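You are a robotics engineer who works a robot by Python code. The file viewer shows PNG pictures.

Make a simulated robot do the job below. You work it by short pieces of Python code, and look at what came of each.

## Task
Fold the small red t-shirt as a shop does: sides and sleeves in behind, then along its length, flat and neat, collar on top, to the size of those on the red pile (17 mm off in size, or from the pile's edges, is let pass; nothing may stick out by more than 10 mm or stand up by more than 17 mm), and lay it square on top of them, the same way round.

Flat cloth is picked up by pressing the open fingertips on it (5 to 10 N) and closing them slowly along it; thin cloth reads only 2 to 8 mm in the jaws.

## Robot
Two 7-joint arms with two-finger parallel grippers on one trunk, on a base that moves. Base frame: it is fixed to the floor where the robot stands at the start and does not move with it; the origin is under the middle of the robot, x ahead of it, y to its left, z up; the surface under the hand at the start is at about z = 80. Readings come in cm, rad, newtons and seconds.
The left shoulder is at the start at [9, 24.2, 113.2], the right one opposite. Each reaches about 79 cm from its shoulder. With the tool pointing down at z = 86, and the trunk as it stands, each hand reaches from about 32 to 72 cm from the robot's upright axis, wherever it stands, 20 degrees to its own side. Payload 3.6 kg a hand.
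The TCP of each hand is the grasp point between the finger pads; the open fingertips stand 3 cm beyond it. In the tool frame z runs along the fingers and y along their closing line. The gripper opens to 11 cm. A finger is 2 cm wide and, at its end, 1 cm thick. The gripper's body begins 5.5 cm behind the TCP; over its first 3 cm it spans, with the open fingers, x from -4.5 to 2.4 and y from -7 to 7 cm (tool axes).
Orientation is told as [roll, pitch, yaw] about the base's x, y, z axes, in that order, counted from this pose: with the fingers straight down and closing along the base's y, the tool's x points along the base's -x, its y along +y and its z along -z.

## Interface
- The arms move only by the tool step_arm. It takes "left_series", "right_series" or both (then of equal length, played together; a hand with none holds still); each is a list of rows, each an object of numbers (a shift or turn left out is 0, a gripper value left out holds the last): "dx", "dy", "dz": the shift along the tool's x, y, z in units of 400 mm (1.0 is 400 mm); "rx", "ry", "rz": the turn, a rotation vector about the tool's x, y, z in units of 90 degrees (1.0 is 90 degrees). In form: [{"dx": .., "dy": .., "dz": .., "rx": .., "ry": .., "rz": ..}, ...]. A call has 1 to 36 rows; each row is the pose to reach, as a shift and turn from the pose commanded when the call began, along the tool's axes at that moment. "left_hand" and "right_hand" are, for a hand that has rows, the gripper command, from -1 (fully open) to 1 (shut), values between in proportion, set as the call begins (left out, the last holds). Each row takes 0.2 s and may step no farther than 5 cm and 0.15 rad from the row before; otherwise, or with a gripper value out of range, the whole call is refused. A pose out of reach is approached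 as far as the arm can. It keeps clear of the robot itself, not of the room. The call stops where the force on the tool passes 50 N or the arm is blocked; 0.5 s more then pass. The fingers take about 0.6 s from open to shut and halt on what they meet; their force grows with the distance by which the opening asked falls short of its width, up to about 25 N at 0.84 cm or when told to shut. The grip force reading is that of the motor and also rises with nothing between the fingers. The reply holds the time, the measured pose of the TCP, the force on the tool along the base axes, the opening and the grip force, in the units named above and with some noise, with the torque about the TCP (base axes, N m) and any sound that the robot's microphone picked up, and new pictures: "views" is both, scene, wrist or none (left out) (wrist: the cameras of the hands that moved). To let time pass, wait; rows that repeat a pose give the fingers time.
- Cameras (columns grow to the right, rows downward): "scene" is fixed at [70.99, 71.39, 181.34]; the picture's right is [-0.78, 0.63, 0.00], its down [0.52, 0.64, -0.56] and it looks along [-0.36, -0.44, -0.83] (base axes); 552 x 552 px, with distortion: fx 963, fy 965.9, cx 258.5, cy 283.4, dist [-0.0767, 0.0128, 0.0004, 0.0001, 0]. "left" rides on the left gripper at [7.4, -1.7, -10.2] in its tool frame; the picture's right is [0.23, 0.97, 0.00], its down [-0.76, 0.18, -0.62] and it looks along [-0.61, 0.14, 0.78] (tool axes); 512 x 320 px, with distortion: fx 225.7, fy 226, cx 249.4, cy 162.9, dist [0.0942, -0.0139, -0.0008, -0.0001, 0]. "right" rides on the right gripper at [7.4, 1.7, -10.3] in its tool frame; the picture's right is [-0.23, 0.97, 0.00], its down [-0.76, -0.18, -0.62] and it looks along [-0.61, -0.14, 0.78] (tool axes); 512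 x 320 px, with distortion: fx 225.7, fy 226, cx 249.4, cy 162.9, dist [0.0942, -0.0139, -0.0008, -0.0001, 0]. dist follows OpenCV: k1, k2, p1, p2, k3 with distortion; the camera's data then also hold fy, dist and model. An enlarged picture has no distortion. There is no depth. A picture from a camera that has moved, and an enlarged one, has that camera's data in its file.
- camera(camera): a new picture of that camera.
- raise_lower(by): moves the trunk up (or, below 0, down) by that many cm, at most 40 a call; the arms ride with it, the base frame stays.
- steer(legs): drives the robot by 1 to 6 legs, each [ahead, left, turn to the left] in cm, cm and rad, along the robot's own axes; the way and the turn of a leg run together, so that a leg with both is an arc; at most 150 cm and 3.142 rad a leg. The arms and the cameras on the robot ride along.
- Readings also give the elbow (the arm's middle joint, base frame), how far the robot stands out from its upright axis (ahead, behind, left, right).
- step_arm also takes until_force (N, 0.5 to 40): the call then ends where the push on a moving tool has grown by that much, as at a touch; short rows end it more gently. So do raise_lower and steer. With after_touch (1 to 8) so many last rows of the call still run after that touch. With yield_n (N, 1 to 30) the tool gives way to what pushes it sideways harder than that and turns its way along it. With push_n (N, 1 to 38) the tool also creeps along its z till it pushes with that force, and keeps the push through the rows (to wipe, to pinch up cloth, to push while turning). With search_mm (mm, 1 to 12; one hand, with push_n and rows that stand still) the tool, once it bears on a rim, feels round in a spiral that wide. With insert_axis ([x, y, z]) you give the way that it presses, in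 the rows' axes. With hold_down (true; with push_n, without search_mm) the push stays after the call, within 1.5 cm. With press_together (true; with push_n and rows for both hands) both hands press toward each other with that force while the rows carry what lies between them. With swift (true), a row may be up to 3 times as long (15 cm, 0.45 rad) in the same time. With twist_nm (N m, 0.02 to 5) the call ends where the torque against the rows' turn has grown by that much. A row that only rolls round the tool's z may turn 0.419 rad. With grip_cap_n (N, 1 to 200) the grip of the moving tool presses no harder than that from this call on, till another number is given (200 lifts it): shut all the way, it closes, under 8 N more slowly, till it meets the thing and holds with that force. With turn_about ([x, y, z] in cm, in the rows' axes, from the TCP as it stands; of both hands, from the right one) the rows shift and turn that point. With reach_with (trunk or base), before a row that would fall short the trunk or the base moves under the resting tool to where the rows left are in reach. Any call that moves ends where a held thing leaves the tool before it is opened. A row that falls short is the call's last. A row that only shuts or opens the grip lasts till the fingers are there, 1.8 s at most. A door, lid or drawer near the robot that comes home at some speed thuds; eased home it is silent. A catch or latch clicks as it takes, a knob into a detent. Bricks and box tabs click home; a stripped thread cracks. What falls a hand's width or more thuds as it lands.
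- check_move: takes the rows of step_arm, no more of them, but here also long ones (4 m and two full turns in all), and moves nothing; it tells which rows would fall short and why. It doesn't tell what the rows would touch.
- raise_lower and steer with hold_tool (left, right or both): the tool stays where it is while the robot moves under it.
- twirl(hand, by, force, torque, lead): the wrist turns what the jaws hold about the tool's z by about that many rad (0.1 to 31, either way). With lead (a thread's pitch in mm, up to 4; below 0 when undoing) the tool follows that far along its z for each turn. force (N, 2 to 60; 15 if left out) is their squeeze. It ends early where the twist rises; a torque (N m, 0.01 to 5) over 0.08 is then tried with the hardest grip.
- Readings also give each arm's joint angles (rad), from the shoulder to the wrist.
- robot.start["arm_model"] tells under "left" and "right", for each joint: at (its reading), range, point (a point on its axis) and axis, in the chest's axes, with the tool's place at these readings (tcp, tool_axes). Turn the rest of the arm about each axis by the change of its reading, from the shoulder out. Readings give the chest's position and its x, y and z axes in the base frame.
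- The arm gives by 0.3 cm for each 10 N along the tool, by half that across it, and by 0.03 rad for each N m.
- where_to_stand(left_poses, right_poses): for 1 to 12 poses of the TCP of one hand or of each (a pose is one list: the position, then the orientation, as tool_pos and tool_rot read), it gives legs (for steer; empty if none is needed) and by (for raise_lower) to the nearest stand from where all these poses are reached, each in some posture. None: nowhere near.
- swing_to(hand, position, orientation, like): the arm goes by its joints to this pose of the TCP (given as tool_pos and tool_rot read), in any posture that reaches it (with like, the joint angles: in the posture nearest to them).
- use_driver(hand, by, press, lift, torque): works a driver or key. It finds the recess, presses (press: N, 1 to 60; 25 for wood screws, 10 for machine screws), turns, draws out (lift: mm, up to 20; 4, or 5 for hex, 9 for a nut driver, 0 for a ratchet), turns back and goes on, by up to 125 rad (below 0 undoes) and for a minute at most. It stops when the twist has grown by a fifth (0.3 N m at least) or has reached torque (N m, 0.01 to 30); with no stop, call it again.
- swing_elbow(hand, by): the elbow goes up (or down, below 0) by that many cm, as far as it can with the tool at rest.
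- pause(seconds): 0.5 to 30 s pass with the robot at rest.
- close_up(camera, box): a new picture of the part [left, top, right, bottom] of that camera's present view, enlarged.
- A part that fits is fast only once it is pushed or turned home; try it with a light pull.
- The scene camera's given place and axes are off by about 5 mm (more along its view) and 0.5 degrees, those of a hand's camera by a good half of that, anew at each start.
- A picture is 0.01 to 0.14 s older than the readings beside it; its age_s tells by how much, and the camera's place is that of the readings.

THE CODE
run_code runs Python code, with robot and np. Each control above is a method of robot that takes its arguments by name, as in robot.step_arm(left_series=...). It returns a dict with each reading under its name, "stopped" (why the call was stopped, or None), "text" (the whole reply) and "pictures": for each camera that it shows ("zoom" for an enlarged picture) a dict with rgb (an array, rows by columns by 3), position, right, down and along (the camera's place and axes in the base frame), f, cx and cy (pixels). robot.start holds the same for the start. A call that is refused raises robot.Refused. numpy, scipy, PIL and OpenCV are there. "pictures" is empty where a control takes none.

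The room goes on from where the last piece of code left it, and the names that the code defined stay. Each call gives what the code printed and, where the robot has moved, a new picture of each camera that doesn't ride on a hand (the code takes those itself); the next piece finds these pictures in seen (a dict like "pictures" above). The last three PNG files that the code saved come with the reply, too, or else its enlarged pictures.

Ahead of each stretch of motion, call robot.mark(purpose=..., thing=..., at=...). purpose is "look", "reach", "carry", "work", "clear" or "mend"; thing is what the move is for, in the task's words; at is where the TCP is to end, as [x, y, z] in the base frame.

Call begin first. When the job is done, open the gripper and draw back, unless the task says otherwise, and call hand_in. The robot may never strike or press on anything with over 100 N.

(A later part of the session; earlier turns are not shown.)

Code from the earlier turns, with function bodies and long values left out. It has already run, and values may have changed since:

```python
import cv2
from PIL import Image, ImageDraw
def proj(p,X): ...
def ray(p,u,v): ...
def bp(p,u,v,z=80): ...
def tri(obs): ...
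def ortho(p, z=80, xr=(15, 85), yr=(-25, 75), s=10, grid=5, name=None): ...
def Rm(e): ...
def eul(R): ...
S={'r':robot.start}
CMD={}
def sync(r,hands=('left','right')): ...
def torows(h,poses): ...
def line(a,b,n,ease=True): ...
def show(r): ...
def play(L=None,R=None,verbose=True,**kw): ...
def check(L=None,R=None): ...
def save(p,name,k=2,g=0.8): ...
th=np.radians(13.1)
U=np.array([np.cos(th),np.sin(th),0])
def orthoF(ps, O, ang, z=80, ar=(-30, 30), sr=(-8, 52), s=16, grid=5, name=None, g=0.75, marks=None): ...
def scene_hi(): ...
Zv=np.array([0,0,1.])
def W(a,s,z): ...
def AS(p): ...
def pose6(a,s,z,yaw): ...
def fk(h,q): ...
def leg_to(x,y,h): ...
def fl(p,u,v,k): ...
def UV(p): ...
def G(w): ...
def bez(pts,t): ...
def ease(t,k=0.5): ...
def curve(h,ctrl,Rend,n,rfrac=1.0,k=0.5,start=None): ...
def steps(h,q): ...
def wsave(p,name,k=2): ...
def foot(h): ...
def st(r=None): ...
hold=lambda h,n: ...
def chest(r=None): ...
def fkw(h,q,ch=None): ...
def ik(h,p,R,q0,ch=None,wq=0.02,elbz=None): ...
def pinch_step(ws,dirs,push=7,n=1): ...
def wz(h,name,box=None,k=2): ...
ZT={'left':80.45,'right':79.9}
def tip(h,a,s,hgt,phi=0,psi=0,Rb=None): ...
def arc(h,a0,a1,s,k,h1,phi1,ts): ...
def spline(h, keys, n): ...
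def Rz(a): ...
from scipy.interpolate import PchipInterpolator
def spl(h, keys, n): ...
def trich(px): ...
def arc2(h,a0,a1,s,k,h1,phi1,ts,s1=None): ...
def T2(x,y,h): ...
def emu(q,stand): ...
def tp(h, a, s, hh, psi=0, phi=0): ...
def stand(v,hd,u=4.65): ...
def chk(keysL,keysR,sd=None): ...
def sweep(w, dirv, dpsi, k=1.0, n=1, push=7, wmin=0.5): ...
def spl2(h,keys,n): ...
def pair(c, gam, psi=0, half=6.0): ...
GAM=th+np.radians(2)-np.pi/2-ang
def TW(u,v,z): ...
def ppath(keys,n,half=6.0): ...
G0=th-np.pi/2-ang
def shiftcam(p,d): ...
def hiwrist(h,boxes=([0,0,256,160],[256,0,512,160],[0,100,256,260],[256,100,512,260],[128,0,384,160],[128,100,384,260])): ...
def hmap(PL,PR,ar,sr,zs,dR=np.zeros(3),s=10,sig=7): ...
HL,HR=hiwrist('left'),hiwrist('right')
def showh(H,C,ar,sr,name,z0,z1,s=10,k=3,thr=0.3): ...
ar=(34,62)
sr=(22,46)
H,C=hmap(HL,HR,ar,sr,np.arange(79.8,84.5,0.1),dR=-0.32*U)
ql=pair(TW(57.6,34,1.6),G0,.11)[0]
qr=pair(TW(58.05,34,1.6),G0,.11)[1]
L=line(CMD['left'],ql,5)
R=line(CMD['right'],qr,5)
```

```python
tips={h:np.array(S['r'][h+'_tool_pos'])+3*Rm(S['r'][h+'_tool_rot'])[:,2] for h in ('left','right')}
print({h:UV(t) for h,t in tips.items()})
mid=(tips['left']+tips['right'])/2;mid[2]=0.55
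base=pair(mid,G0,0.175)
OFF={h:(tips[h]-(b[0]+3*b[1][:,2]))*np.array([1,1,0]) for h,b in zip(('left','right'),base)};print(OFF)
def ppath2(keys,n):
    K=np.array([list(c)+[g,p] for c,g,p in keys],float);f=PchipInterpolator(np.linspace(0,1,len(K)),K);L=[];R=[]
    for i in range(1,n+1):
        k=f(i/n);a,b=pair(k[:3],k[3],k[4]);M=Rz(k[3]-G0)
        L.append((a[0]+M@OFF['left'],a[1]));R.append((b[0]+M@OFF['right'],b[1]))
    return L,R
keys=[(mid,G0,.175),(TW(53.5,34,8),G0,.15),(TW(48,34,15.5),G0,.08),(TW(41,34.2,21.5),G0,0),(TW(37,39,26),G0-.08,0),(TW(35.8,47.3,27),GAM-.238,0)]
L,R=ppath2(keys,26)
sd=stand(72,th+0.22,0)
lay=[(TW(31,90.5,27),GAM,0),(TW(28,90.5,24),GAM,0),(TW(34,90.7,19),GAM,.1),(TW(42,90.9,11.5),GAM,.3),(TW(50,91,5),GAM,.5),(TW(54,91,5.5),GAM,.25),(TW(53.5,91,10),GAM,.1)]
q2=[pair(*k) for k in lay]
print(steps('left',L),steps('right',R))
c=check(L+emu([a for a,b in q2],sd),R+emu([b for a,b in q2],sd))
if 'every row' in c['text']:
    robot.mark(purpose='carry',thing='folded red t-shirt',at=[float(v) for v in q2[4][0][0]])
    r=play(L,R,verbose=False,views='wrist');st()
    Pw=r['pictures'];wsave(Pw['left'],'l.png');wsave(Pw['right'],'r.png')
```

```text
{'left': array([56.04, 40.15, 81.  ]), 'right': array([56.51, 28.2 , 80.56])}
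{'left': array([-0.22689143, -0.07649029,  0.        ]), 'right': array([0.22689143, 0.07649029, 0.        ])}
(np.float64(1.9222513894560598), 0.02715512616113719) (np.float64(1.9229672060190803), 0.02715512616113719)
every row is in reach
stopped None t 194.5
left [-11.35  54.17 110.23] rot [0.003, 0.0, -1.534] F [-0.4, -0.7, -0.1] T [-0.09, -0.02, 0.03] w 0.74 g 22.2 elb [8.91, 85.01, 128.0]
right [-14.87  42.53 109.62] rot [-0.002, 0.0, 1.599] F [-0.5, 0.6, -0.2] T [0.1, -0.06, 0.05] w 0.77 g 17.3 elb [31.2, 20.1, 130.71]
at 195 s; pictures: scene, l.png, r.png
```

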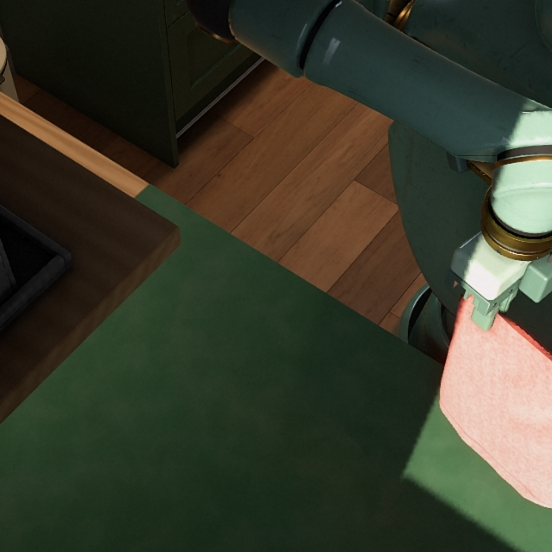

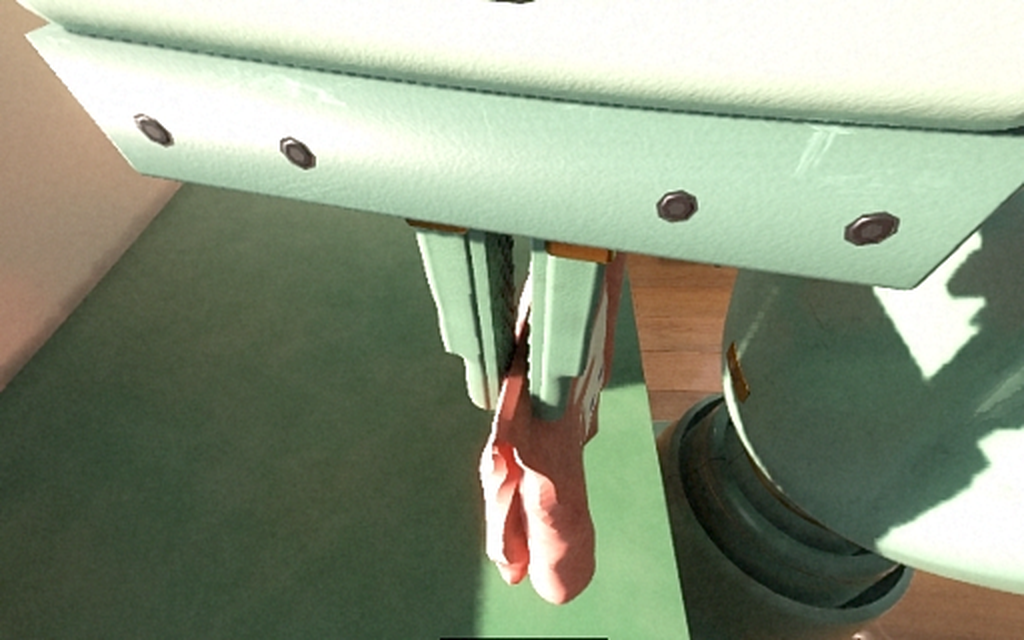

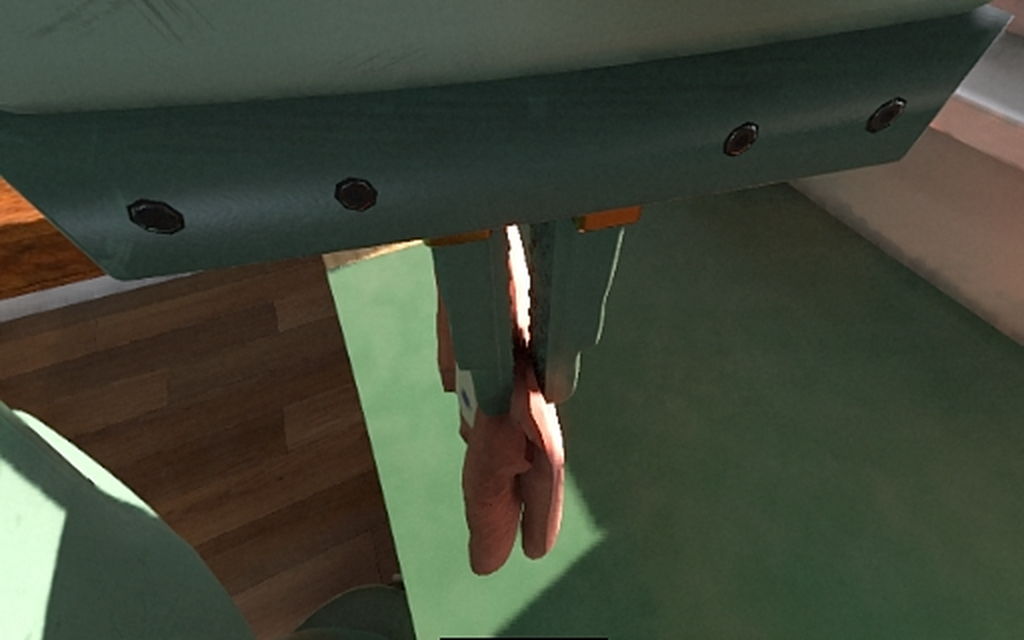

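```python
st()
sd=stand(72,th+0.22,0);print(sd,leg_to(*sd))
print(S['r']['text'])
```

```text
stopped None t 194.5
left [-11.35  54.17 110.23] rot [0.003, 0.0, -1.534] F [-0.4, -0.7, -0.1] T [-0.09, -0.02, 0.03] w 0.74 g 22.2 elb [8.91, 85.01, 128.0]
right [-14.87  42.53 109.62] rot [-0.002, 0.0, 1.599] F [-0.5, 0.6, -0.2] T [0.1, -0.06, 0.05] w 0.77 g 17.3 elb [31.2, 20.1, 130.71]
(np.float64(-16.31889413545356), np.float64(70.12626964409172), np.float64(0.44863813201125713)) [2.250676577350657, 35.38498714747127, 0.23763813201125714]
time_s: 194.5
left_tool_pos: [23.97, 60.27, 110.23]
left_tool_rot: [0.003, 0.0, -1.534]
left_wrist_force: [-0.4, -0.7, -0.1]
left_torque: [-0.09, -0.02, 0.03]
left_width: 0.74
left_gripper_force: 22.2
left_joint angles: [2.674, 0.817, -1.838, 2.218, 2.868, -1.878, 0.168]
left_elbow: [8.91, 85.01, 128.0]
right_tool_pos: [24.54, 48.13, 109.62]
right_tool_rot: [-0.002, 0.0, 1.599]
right_wrist_force: [-0.5, 0.6, -0.2]
right_torque: [0.1, -0.06, 0.05]
right_width: 0.77
right_gripper_force: 17.3
right_joint angles: [2.503, 0.061, -1.607, 1.799, 2.789, -1.724, 0.815]
right_elbow: [31.2, 20.1, 130.71]
left joints allow a turn about the tool's z of: [0.0, 0.0]
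right joints allow a turn about the tool's z of: [2.269, -4.538]
trunk travel left (down, up): [-22.3, 54.0]
robot x, y, heading: [-7.01, 36.0, 0.211]
stands out: [42.0, 30.0, 52.0, 30.0]
chest position: [1.14, 37.35, 110.92]
chest axes: [[0.9527, 0.203, -0.226], [-0.2083, 0.9781, 0.0004], [0.2212, 0.0467, 0.9741]]
at 195 s; pictures: none, as the robot has not moved
```

```python
robot.mark(purpose='carry',thing='folded small red t-shirt, to the red pile',at=[float(x) for x in TW(31,90.5,27)[:2]]+[110.0])
r=robot.steer(legs=[leg_to(*sd)]);S['r']=r;sync(r)
print(r['text'])
for h in ('left','right'):
    print(h,UV(r[h+'_tool_pos']),r[h+'_tool_rot'])
a,b=ppath2([(TW(31,90.5,27),GAM,0),(TW(31,90.5,27),GAM,0)],1)
print('planned',UV(a[0][0]),UV(b[0][0]),a[0][0],b[0][0])
pl=robot.camera(camera='left')['pictures']['left'];pr=robot.camera(camera='right')['pictures']['right']
wsave(pl,'l.png');wsave(pr,'r.png')
```

```text
time_s: 197.7
left_tool_pos: [8.09, 101.05, 110.14]
left_tool_rot: [0.004, -0.001, -1.302]
left_wrist_force: [0.0, -0.8, -0.5]
left_torque: [-0.06, 0.0, -0.05]
left_width: 0.74
left_gripper_force: 22.1
left_joint angles: [2.672, 0.819, -1.836, 2.22, 2.866, -1.878, 0.168]
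left_elbow: [-12.31, 121.49, 127.91]
right_tool_pos: [11.47, 89.36, 109.57]
right_tool_rot: [-0.002, 0.0, 1.832]
right_wrist_force: [-0.4, 0.5, 0.2]
right_torque: [0.1, -0.01, -0.01]
right_width: 0.77
right_gripper_force: 17.5
right_joint angles: [2.503, 0.061, -1.607, 1.801, 2.787, -1.723, 0.817]
right_elbow: [24.51, 63.49, 130.67]
trunk travel left (down, up): [-22.2, 54.1]
robot x, y, heading: [-16.06, 70.02, 0.443]
stands out: [42.0, 31.0, 52.0, 30.0]
chest position: [-8.81, 73.43, 110.9]
chest axes: [[0.8797, 0.4183, -0.2262], [-0.4296, 0.903, -0.0006], [0.204, 0.0977, 0.9741]]
left [ 30.78  96.59 110.14] [0.004, -0.001, -1.302]
right [ 31.43  84.43 109.57] [-0.002, 0.0, 1.832]
planned [ 30.55  96.46 110.4 ] [ 31.45  84.54 109.9 ] [  7.89420087 100.87948926 110.4       ] [ 11.46842245  89.46254188 109.9       ]
at 198 s; pictures: scene, l.png, r.png
```

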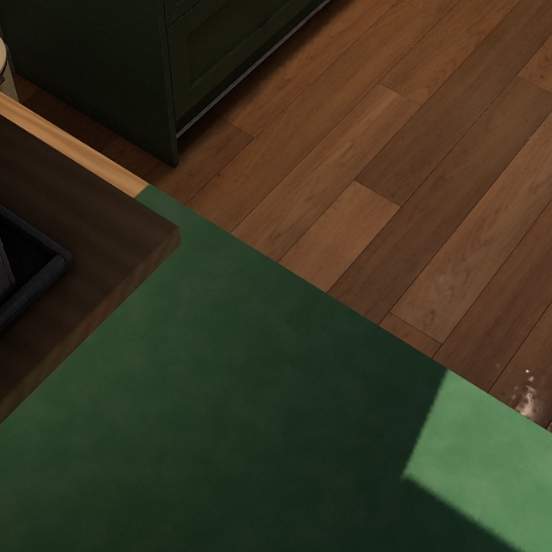

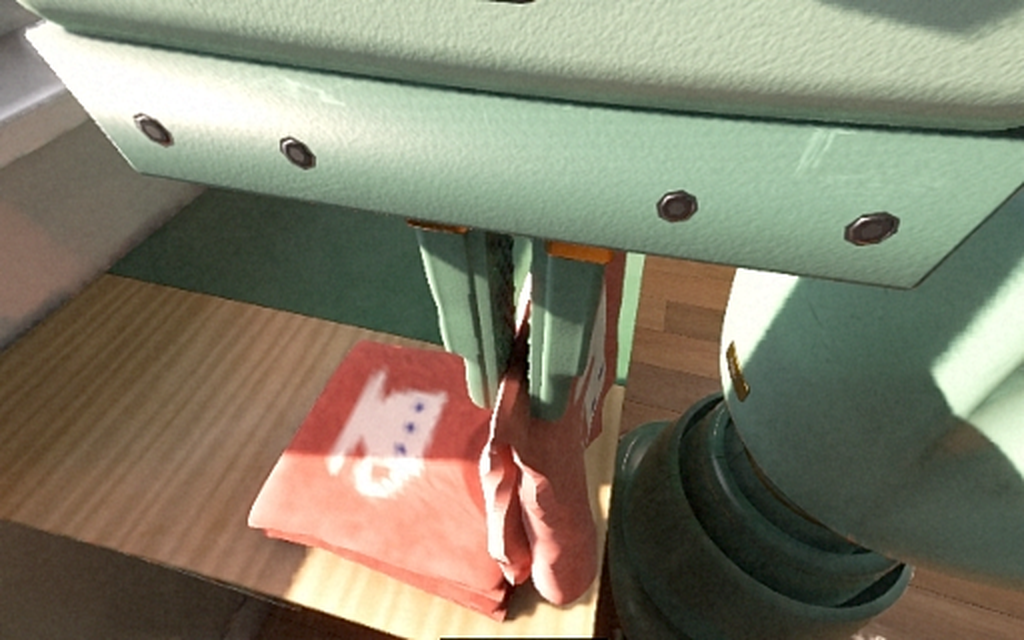

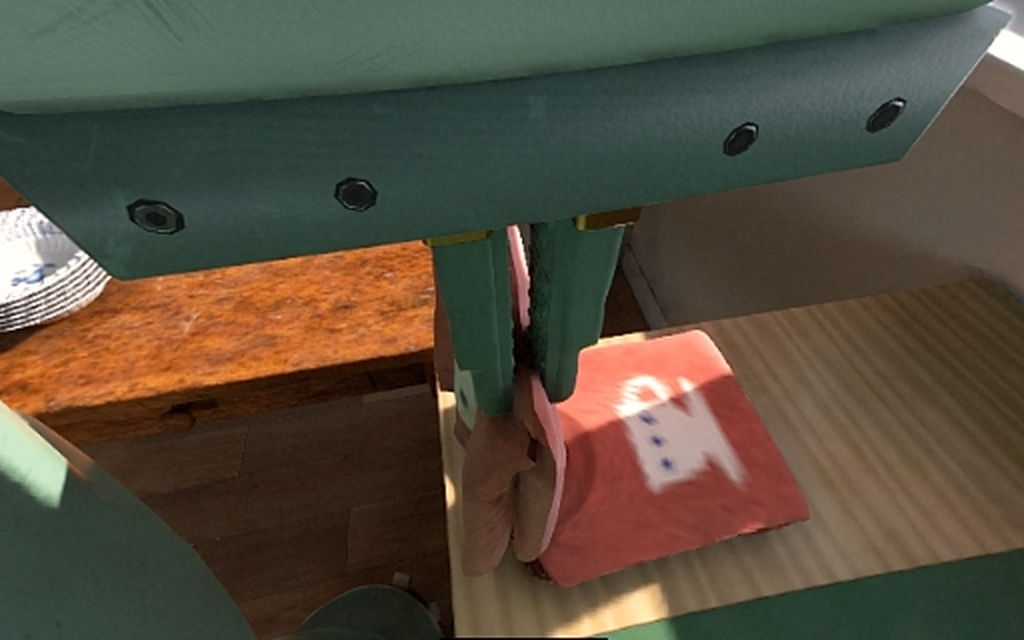

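```python
def hiw(h,boxes): return [robot.camera(camera=h)['pictures'][h]]+[robot.close_up(camera=h,box=b)['pictures']['zoom'] for b in boxes]
HL=hiw('left',[[180,0,400,170],[190,0,300,100],[280,0,400,100],[230,70,360,170]])
HR=hiw('right',[[90,0,300,170],[180,10,300,110],[95,30,200,130],[120,80,240,170]])
PL0,PR0=HL,HR
a=orthoF(HL,[0,0],th,z=83.3,ar=(22,58),sr=(76,106),s=26,grid=2,name='ol.png')
b=orthoF(HR,[0,0],th,z=82.8,ar=(22,58),sr=(76,106),s=26,grid=2,name='or.png')
print([p['rgb'].shape for p in HL])
```

```text
[(320, 512, 3), (320, 512, 3), (320, 512, 3), (320, 512, 3), (320, 512, 3)]
at 198 s; pictures: ol.png, or.png
```

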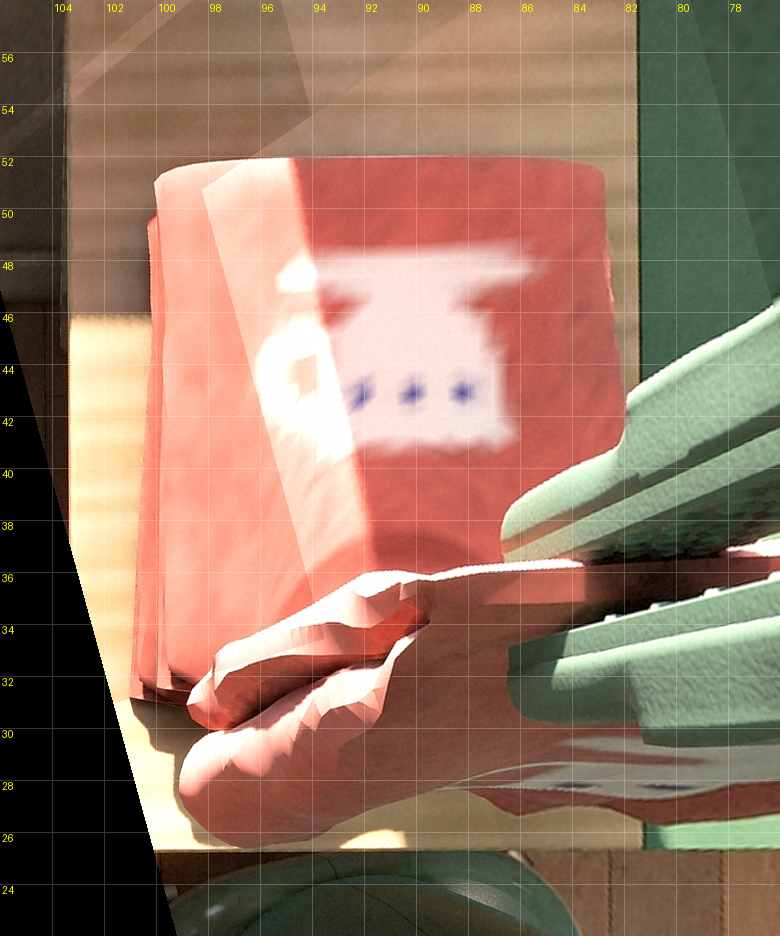

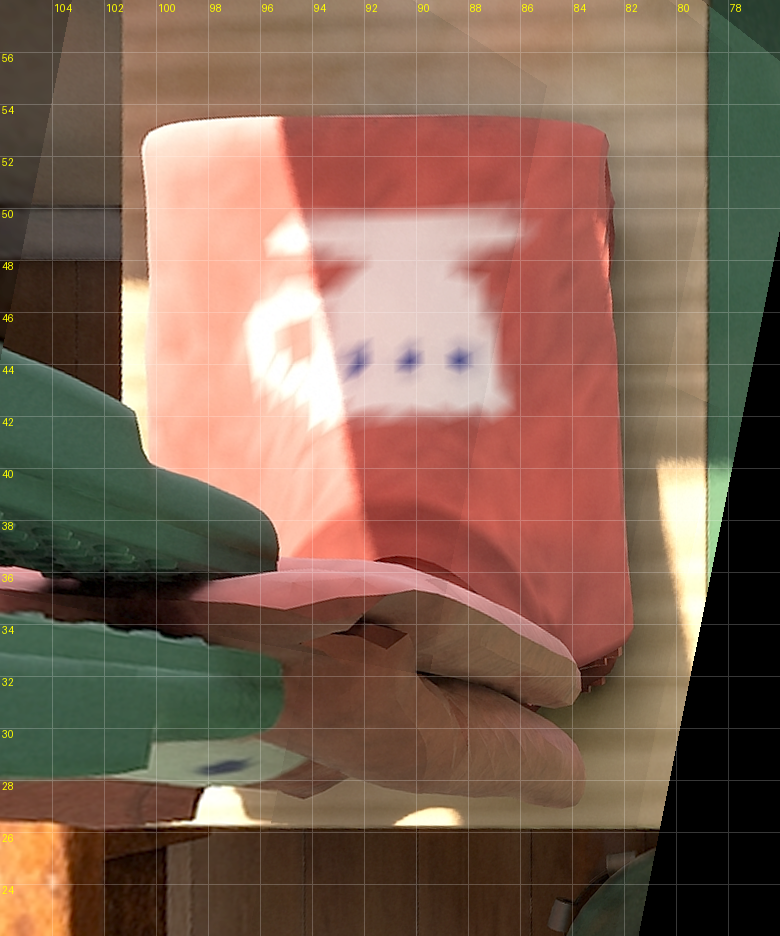

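```python
print(UV(HL[0]['position']),UV(HR[0]['position']))
a=orthoF(HL,[0,0],th,z=87.3,ar=(22,40),sr=(84,104),s=36,grid=2,name='ol.png')
b=orthoF(HR,[0,0],th,z=86.8,ar=(22,40),sr=(77,97),s=36,grid=2,name='or.png')
c0=(np.array(S['r']['left_tool_pos'])+np.array(S['r']['right_tool_pos']))/2
print(UV(c0),GAM,G0,OFF)
keys=[(TW(31.1,90.5,26.9),GAM,0),(TW(28.4,90.3,23.6),GAM,0),(TW(35.3,90.5,19),GAM,.1),(TW(43.6,90.9,11.7),GAM,.3),(TW(48.6,91.15,6),GAM,.45)]
L,R=ppath2(keys,24)
check(L,R)
for q in (L,R): print(np.round([UV(p) for p,_ in q[::3]],1).tolist())
```

```text
[ 28.71 103.83 120.38] [ 29.94  76.97 119.8 ]
[ 31.1   90.51 109.85] -1.647590813882647 -1.6824973989225336 {'left': array([-0.22689143, -0.07649029,  0.        ]), 'right': array([0.22689143, 0.07649029, 0.        ])}
left hand would fall short: row 1 (row 1: joint 5 at its end (1 is at the shoulder); short by 0.9 cm and 0.017 rad; another posture of the arm reaches the last pose; with reach_with the robot looks for a place from which the rows are in reach)
[[29.6, 96.4, 109.8], [28.1, 96.3, 108.2], [28.3, 96.3, 106.4], [32.1, 96.4, 104.1], [36.6, 96.5, 101.3], [41.3, 96.8, 97.4], [45.1, 97.0, 93.9], [48.0, 97.1, 90.9]]
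[[30.5, 84.5, 109.3], [29.0, 84.4, 107.7], [29.2, 84.3, 105.8], [33.0, 84.4, 103.6], [37.5, 84.6, 100.8], [42.2, 84.8, 96.9], [46.0, 85.0, 93.4], [48.9, 85.2, 90.4]]
at 198 s; pictures: scene, ol.png, or.png
```

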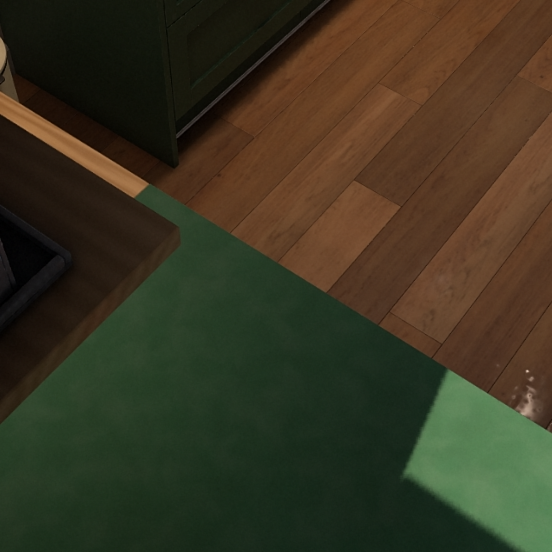

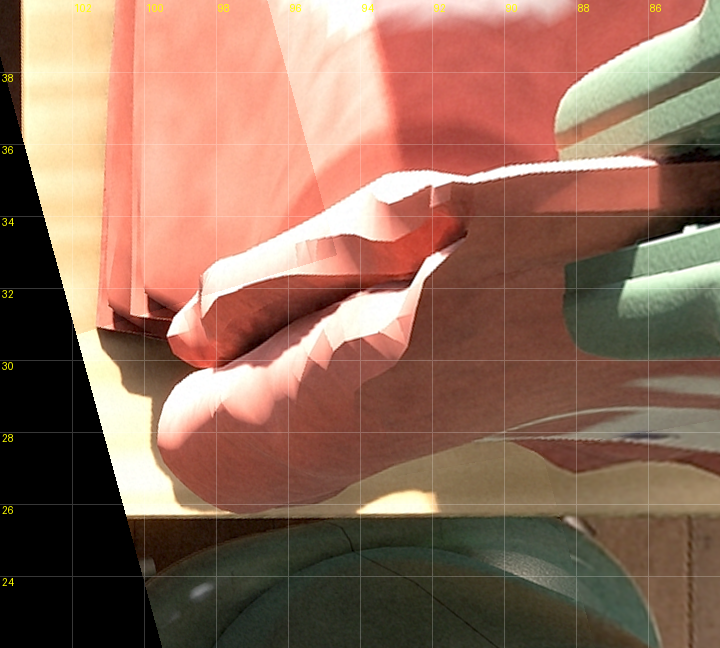

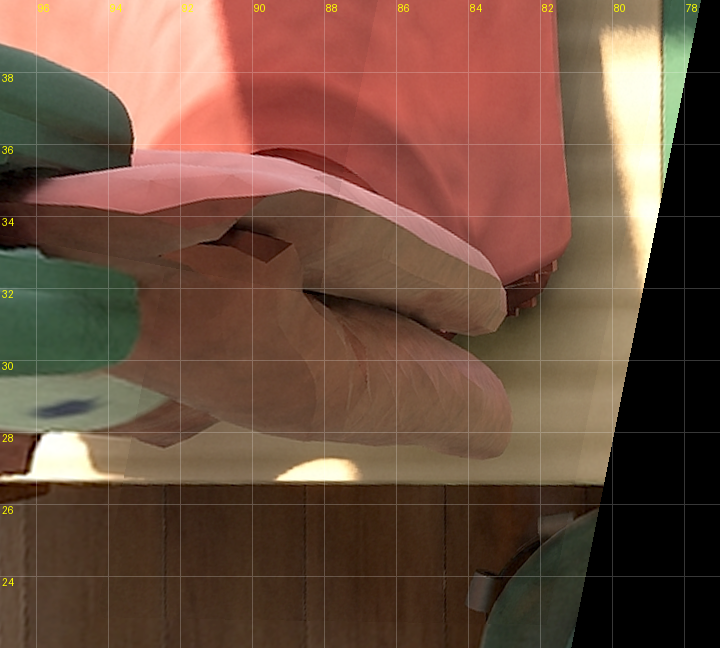

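```python
def mk(pre,n=26):
    keys=[(TW(31.1,90.5,26.9),GAM,0)]+pre+[(TW(35.3,90.3,19),GAM,.1),(TW(43.6,90.6,11.7),GAM,.3),(TW(48.6,90.9,6),GAM,.45)]
    return ppath2(keys,n)
for pre in ([(TW(30.6,90.4,25.2),GAM,0),(TW(28.8,90.2,23.2),GAM,0)],[(TW(28.8,90.2,23.4),GAM,-.04)],[(TW(28.8,90.2,23.4),GAM,.05)]):
    L,R=mk(pre);check(L,R)
    print(np.round([UV(p) for p,_ in L[:10]],1).tolist())
print(robot.start['arm_model']['left'])
```

```text
every row is in reach
[[30.6, 96.5, 110.0], [30.6, 96.4, 109.7], [30.5, 96.4, 109.4], [30.3, 96.4, 109.0], [30.2, 96.4, 108.7], [30.0, 96.3, 108.3], [29.5, 96.3, 108.0], [29.1, 96.2, 107.6], [28.6, 96.2, 107.2], [28.4, 96.2, 106.8]]
every row is in reach
[[29.7, 96.4, 109.8], [29.1, 96.3, 109.3], [28.6, 96.3, 108.8], [28.4, 96.2, 108.2], [28.3, 96.2, 107.7], [28.2, 96.2, 107.1], [28.3, 96.2, 106.5], [28.8, 96.2, 105.9], [29.8, 96.2, 105.3], [31.0, 96.2, 104.6]]
left hand would fall short: row 2 (row 2: joint 5 at its end (1 is at the shoulder); short by 0.7 cm and 0.017 rad; another posture of the arm reaches the last pose; with reach_with the robot looks for a place from which the rows are in reach)
[[29.8, 96.4, 109.8], [29.2, 96.3, 109.3], [28.8, 96.3, 108.8], [28.6, 96.2, 108.2], [28.5, 96.2, 107.7], [28.5, 96.2, 107.1], [28.6, 96.2, 106.5], [29.1, 96.2, 105.9], [30.0, 96.2, 105.3], [31.2, 96.2, 104.6]]
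{'at': [0.49794, 2.22669, -0.43825, 2.14937, 2.49669, -1.41773, 0.63024], 'range': [[-1.15192, 2.96706], [-0.40143, 2.56563], [-2.56563, 2.56563], [0.03491, 2.51327], [-2.86234, 2.86234], [-2.86234, 2.86234], [-3.00197, 3.00197]], 'point': [[1.94, 17.34, 0.02], [1.94, 24.15, 0.02], [-0.79, 31.56, 5.04], [-4.37, 49.62, 17.14], [5.29, 49.98, 17.03], [24.09, 45.74, 13.55], [25.17, 45.71, 8.16]], 'axis': [[0.0, -1.0, -0.0002], [0.8783, -0.0001, 0.4781], [0.2916, -0.7923, -0.5359], [-0.0298, 0.5524, -0.833], [-0.9599, 0.2165, 0.1779], [-0.6046, -0.693, 0.3928], [-0.1967, 0.0056, 0.9804]], 'slides': [False, False, False, False, False, False, False], 'tcp': [27.83, 45.63, -5.08], 'tool_axes': [[-0.9804, 0.0073, -0.1968], [0.0083, 1.0, -0.004], [0.1967, -0.0056, -0.9804]]}
at 198 s; pictures: scene
```

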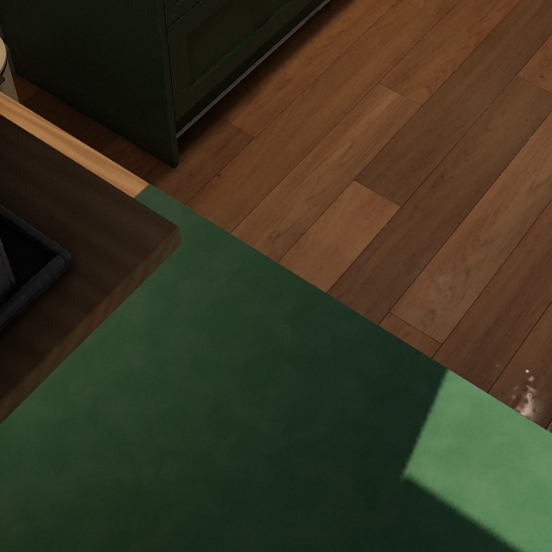

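```python
pre=[(TW(30.5,90.4,25.2),GAM,-.01),(TW(28.7,90.2,23.2),GAM,0)]
L,R=mk(pre,25);rr=check(L,R)
if 'every row' in rr['text']:
    robot.mark(purpose='carry',thing='folded small red t-shirt, laid on the red pile',at=[float(x) for x in (L[-1][0]+R[-1][0])/2])
    r=play(L[:19],R[:19],verbose=False)
    print(r['stopped'],[ (UV(r[h+'_tool_pos']),r[h+'_width'],r[h+'_wrist_force']) for h in ('left','right')])
    pl=robot.camera(camera='left')['pictures']['left'];pr=robot.camera(camera='right')['pictures']['right']
    wsave(pl,'l.png');wsave(pr,'r.png')
```

```text
every row is in reach
None [(array([42.5 , 96.45, 96.37]), 0.72, [0.2, -0.4, -0.3]), (array([43.41, 84.53, 95.85]), 0.74, [0.0, 0.6, -0.3])]
at 203 s; pictures: scene, l.png, r.png
```

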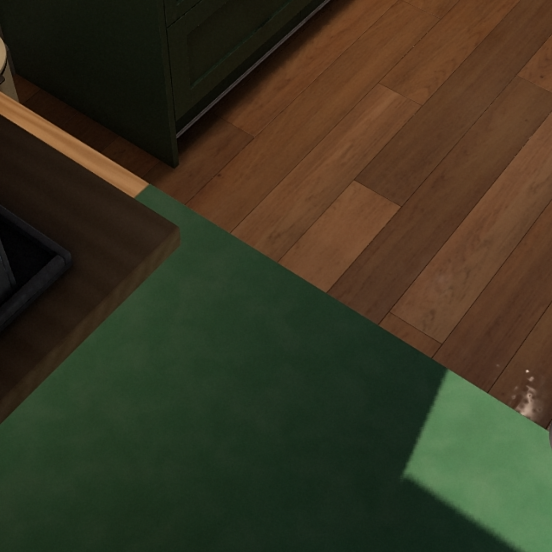

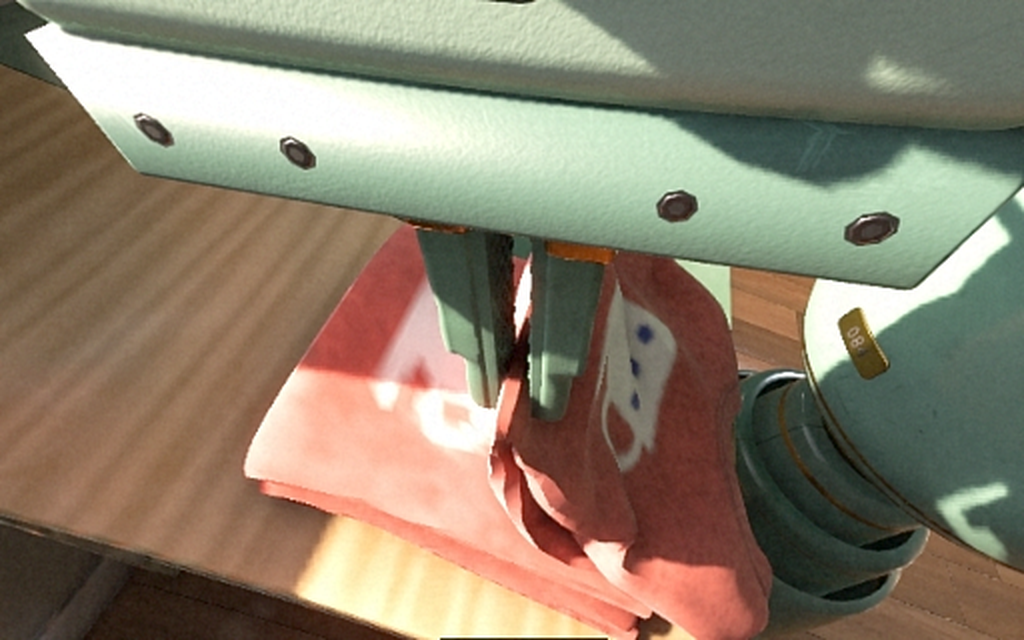

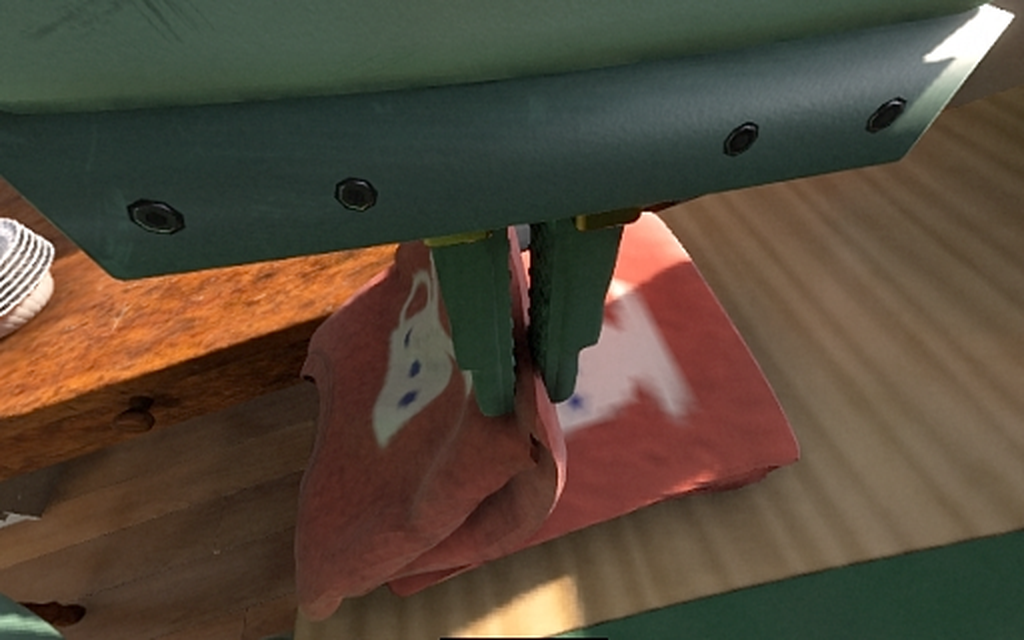

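```python
BL=[[110,0,400,215],[120,0,270,110],[250,0,400,110]]
BR=[[100,0,370,220],[220,0,370,130],[100,30,250,160]]
HL=hiw('left',BL);HR=hiw('right',BR)
PL1,PR1=HL,HR
print(UV(HL[0]['position']),UV(HR[0]['position']))
a=orthoF(HL,[0,0],th,z=83.3,ar=(20,58),sr=(78,106),s=24,grid=2,name='ol.png')
b=orthoF(HR,[0,0],th,z=82.8,ar=(20,58),sr=(78,106),s=24,grid=2,name='or.png')
```

```text
[ 43.13 103.87 106.71] [ 44.61  77.2  106.2 ]
at 205 s; pictures: ol.png, or.png
```

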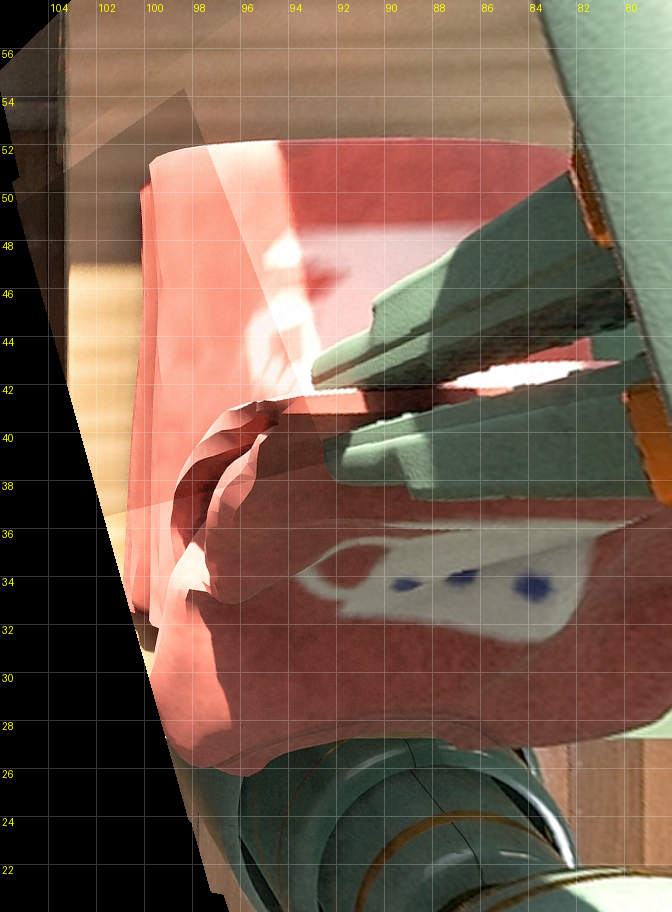

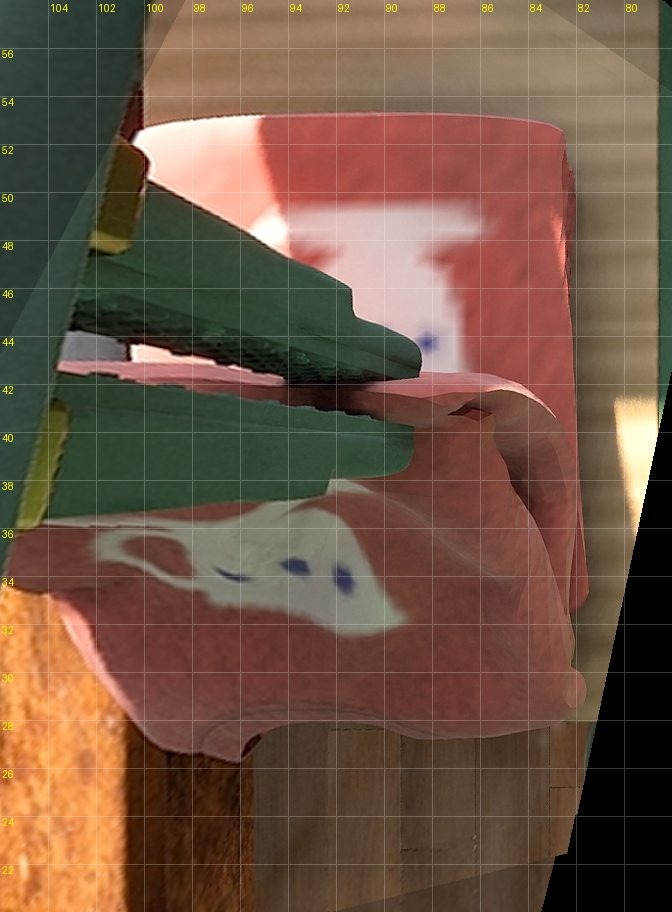

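```python
tip=lambda h:(CMD[h][0]+3*CMD[h][1][:,2])
cm=(tip('left')+tip('right'))/2;print(UV(cm))
c_now=np.array([cm[0],cm[1],cm[2]-80.15])
psi_now=float(np.arccos(-CMD['left'][1][2,2]));print(psi_now)
L,R=ppath2([(c_now,GAM,psi_now),(TW(45.8,90.65,9.4),GAM,.37),(TW(48.6,90.75,6.2),GAM,.45)],7)
rr=check(L,R)
if 'every row' in rr['text']:
    r=play(L,R,verbose=False)
    print(r['stopped'],[ (UV(r[h+'_tool_pos']),r[h+'_width'],r[h+'_wrist_force']) for h in ('left','right')])
    BL=[[60,0,450,240],[80,0,270,120],[250,0,450,125]]
    BR=[[50,0,420,230],[220,0,420,125],[50,20,250,145]]
    HL=hiw('left',BL);HR=hiw('right',BR);PL2,PR2=HL,HR
    wsave(HL[0],'l.png');wsave(HR[0],'r.png')
    a=orthoF(HL,[0,0],th,z=84.3,ar=(24,58),sr=(78,106),s=22,grid=2,name='ol.png')
    b=orthoF(HR,[0,0],th,z=83.8,ar=(24,58),sr=(78,106),s=22,grid=2,name='or.png')
    I=Image.new('RGB',(1232,748));I.paste(Image.open('ol.png'),(0,0));I.paste(Image.open('or.png'),(616,0));I.save('o2.png')
    wsave(HL[0],'l.png');wsave(HR[0],'r.png')
```

```text
[42.17 90.53 93.26]
0.26152380952380955
every row is in reach
None [(array([49.41, 96.66, 89.33]), 0.72, [-0.4, -0.6, 0.4]), (array([50.44, 84.74, 88.76]), 0.74, [0.3, 0.2, -0.1])]
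at 208 s; pictures: scene, o2.png, l.png, r.png
```

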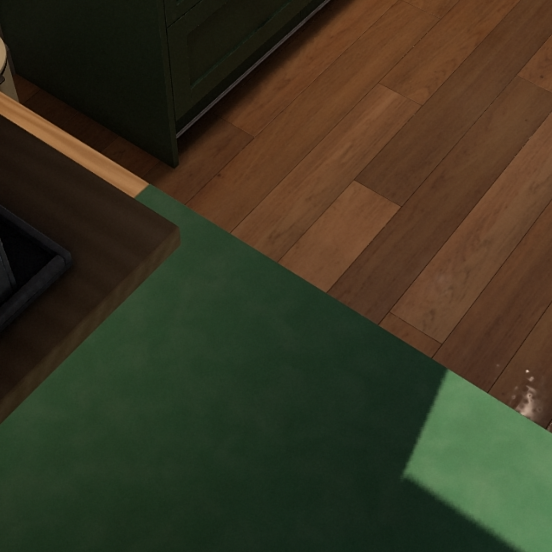

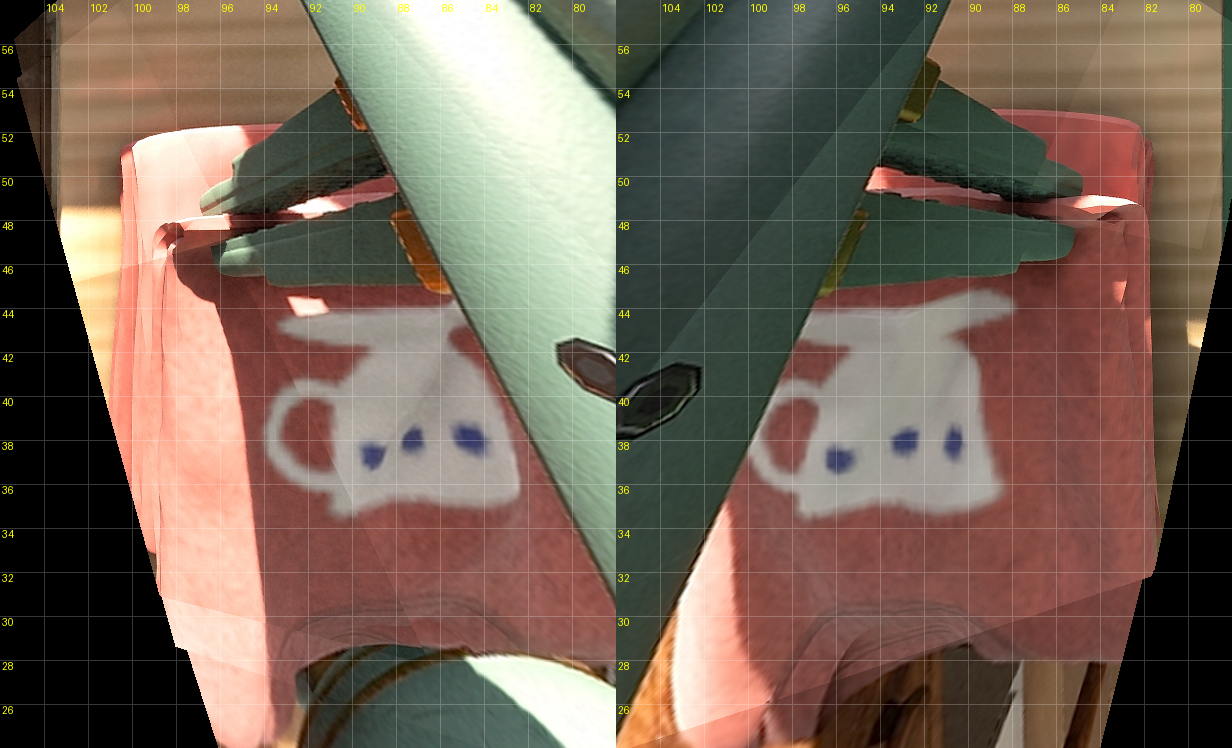

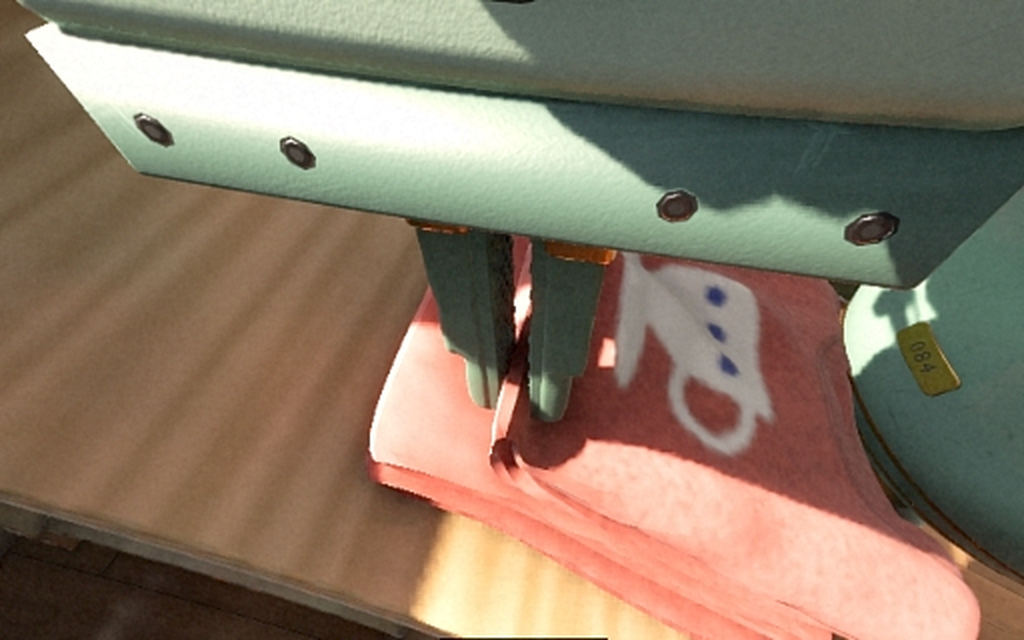

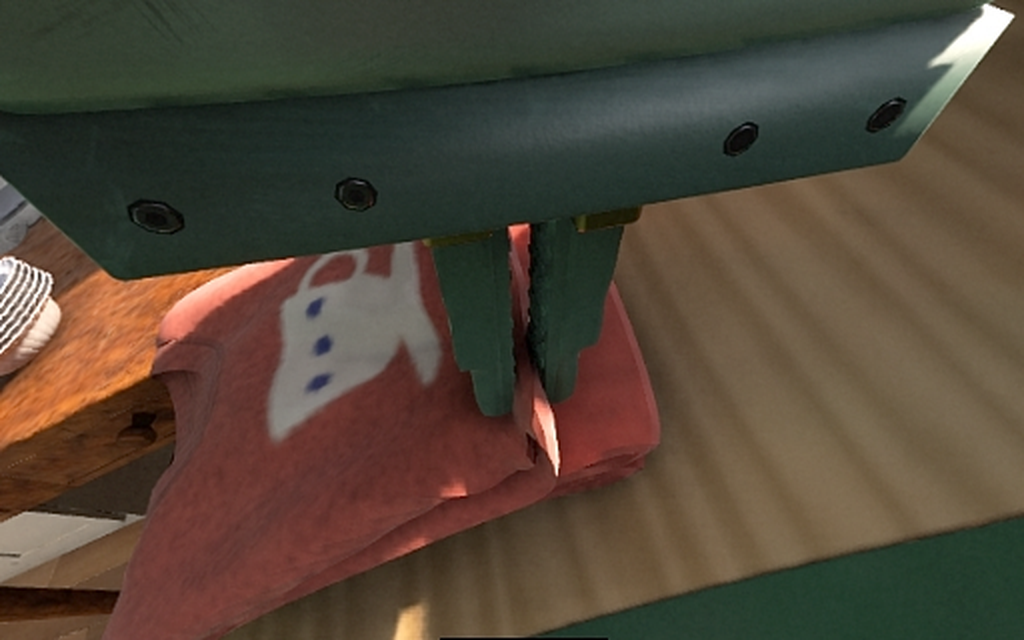

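```python
print(UV(HL[0]['position']),UV(HR[0]['position']))
ZL=robot.close_up(camera='left',box=[0,0,160,130])['pictures']['zoom'];ZR=robot.close_up(camera='right',box=[330,60,490,220])['pictures']['zoom']
wsave(ZL,'zl.png');wsave(ZR,'zr.png')
HL2=HL+[ZL];HR2=HR+[ZR]
ar=(24,50);sr=(80,102)
H,C=hmap(HL2,HR2,ar,sr,np.arange(82.5,89.5,0.1),dR=-0.5*U)
showh(H,C,ar,sr,'h.png',80,89)
```

```text
[ 51.95 104.09  99.27] [53.49 77.52 98.78]
at 212 s; pictures: zl.png, zr.png, h.png
```

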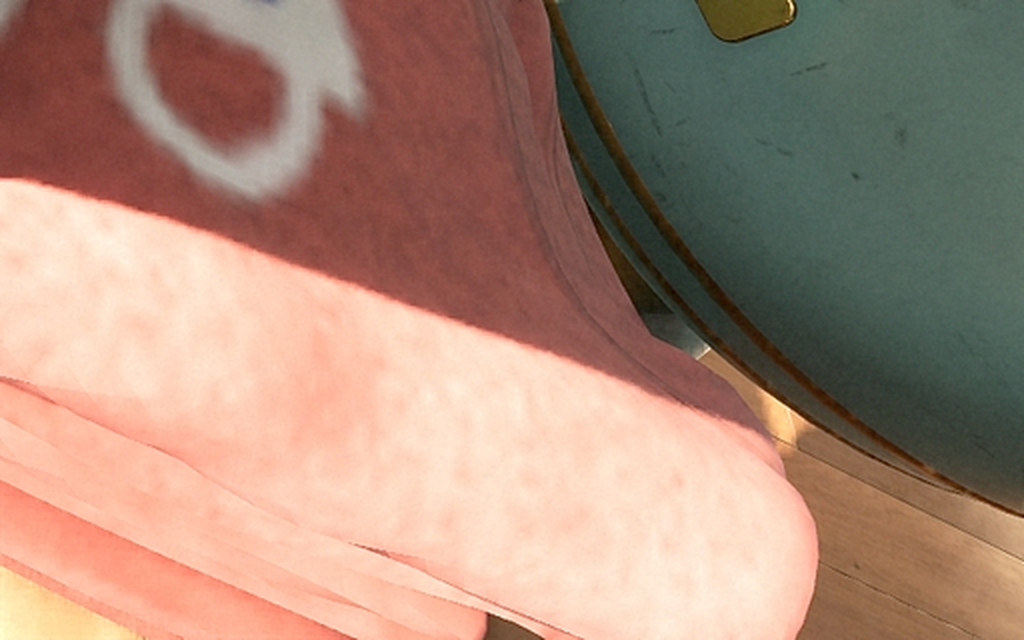

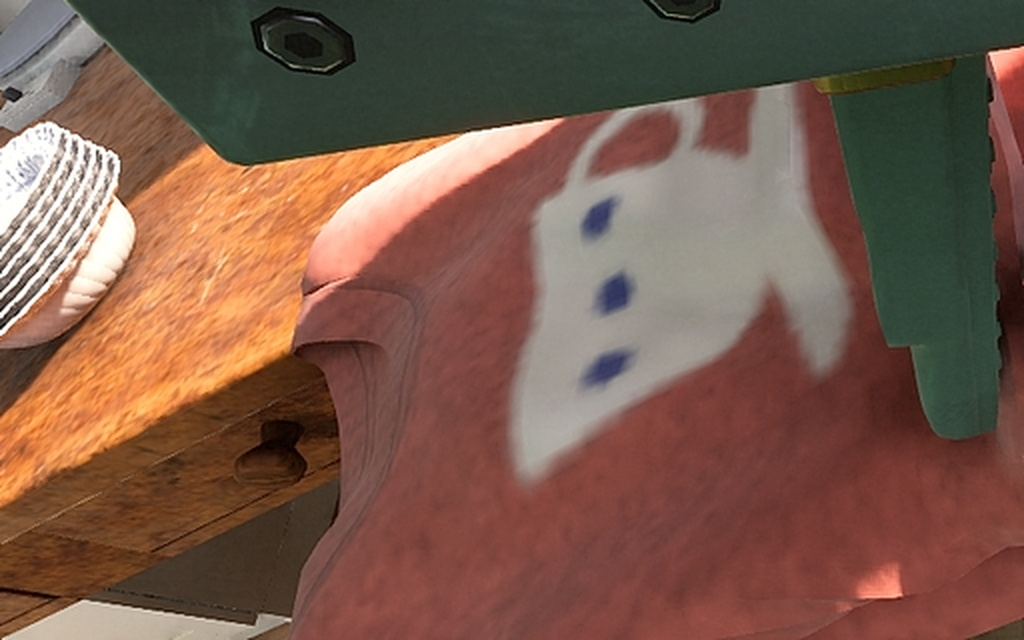

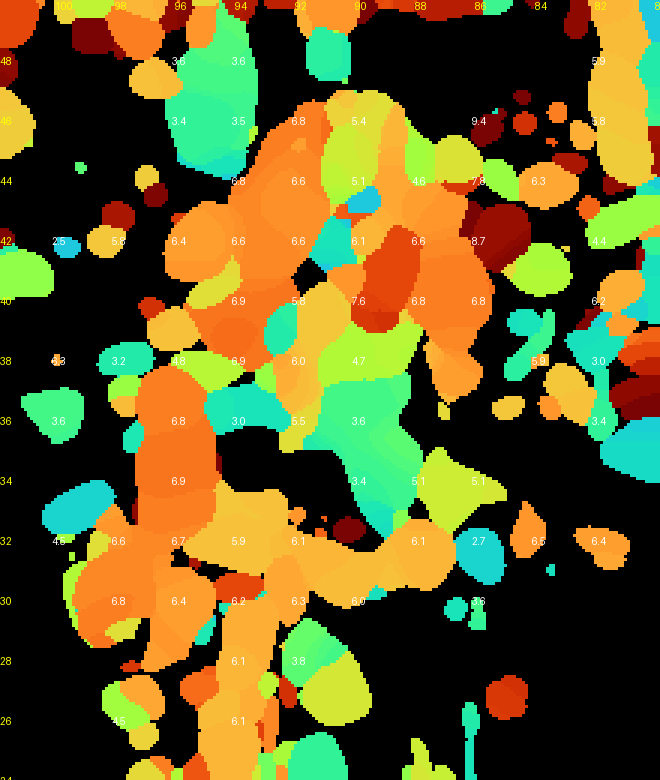

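```python
def two(HL,HR,z,ar=(24,58),sr=(78,106),s=22,name='o2.png',g=0.75):
    orthoF(HL,[0,0],th,z=z+0.4,ar=ar,sr=sr,s=s,grid=2,name='/tmp/ol.png',g=g)
    orthoF(HR,[0,0],th,z=z-0.1,ar=ar,sr=sr,s=s,grid=2,name='/tmp/or.png',g=g)
    a,b=Image.open('/tmp/ol.png'),Image.open('/tmp/or.png')
    I=Image.new('RGB',(2*a.width,a.height));I.paste(a,(0,0));I.paste(b,(a.width,0));I.save(name)
two(HL2,HR2,86.1,name='o2.png')
two(PL0,PR0,83.0,name='o0.png')
```

```text
at 212 s; pictures: ol.png, or.png, o0.png
```

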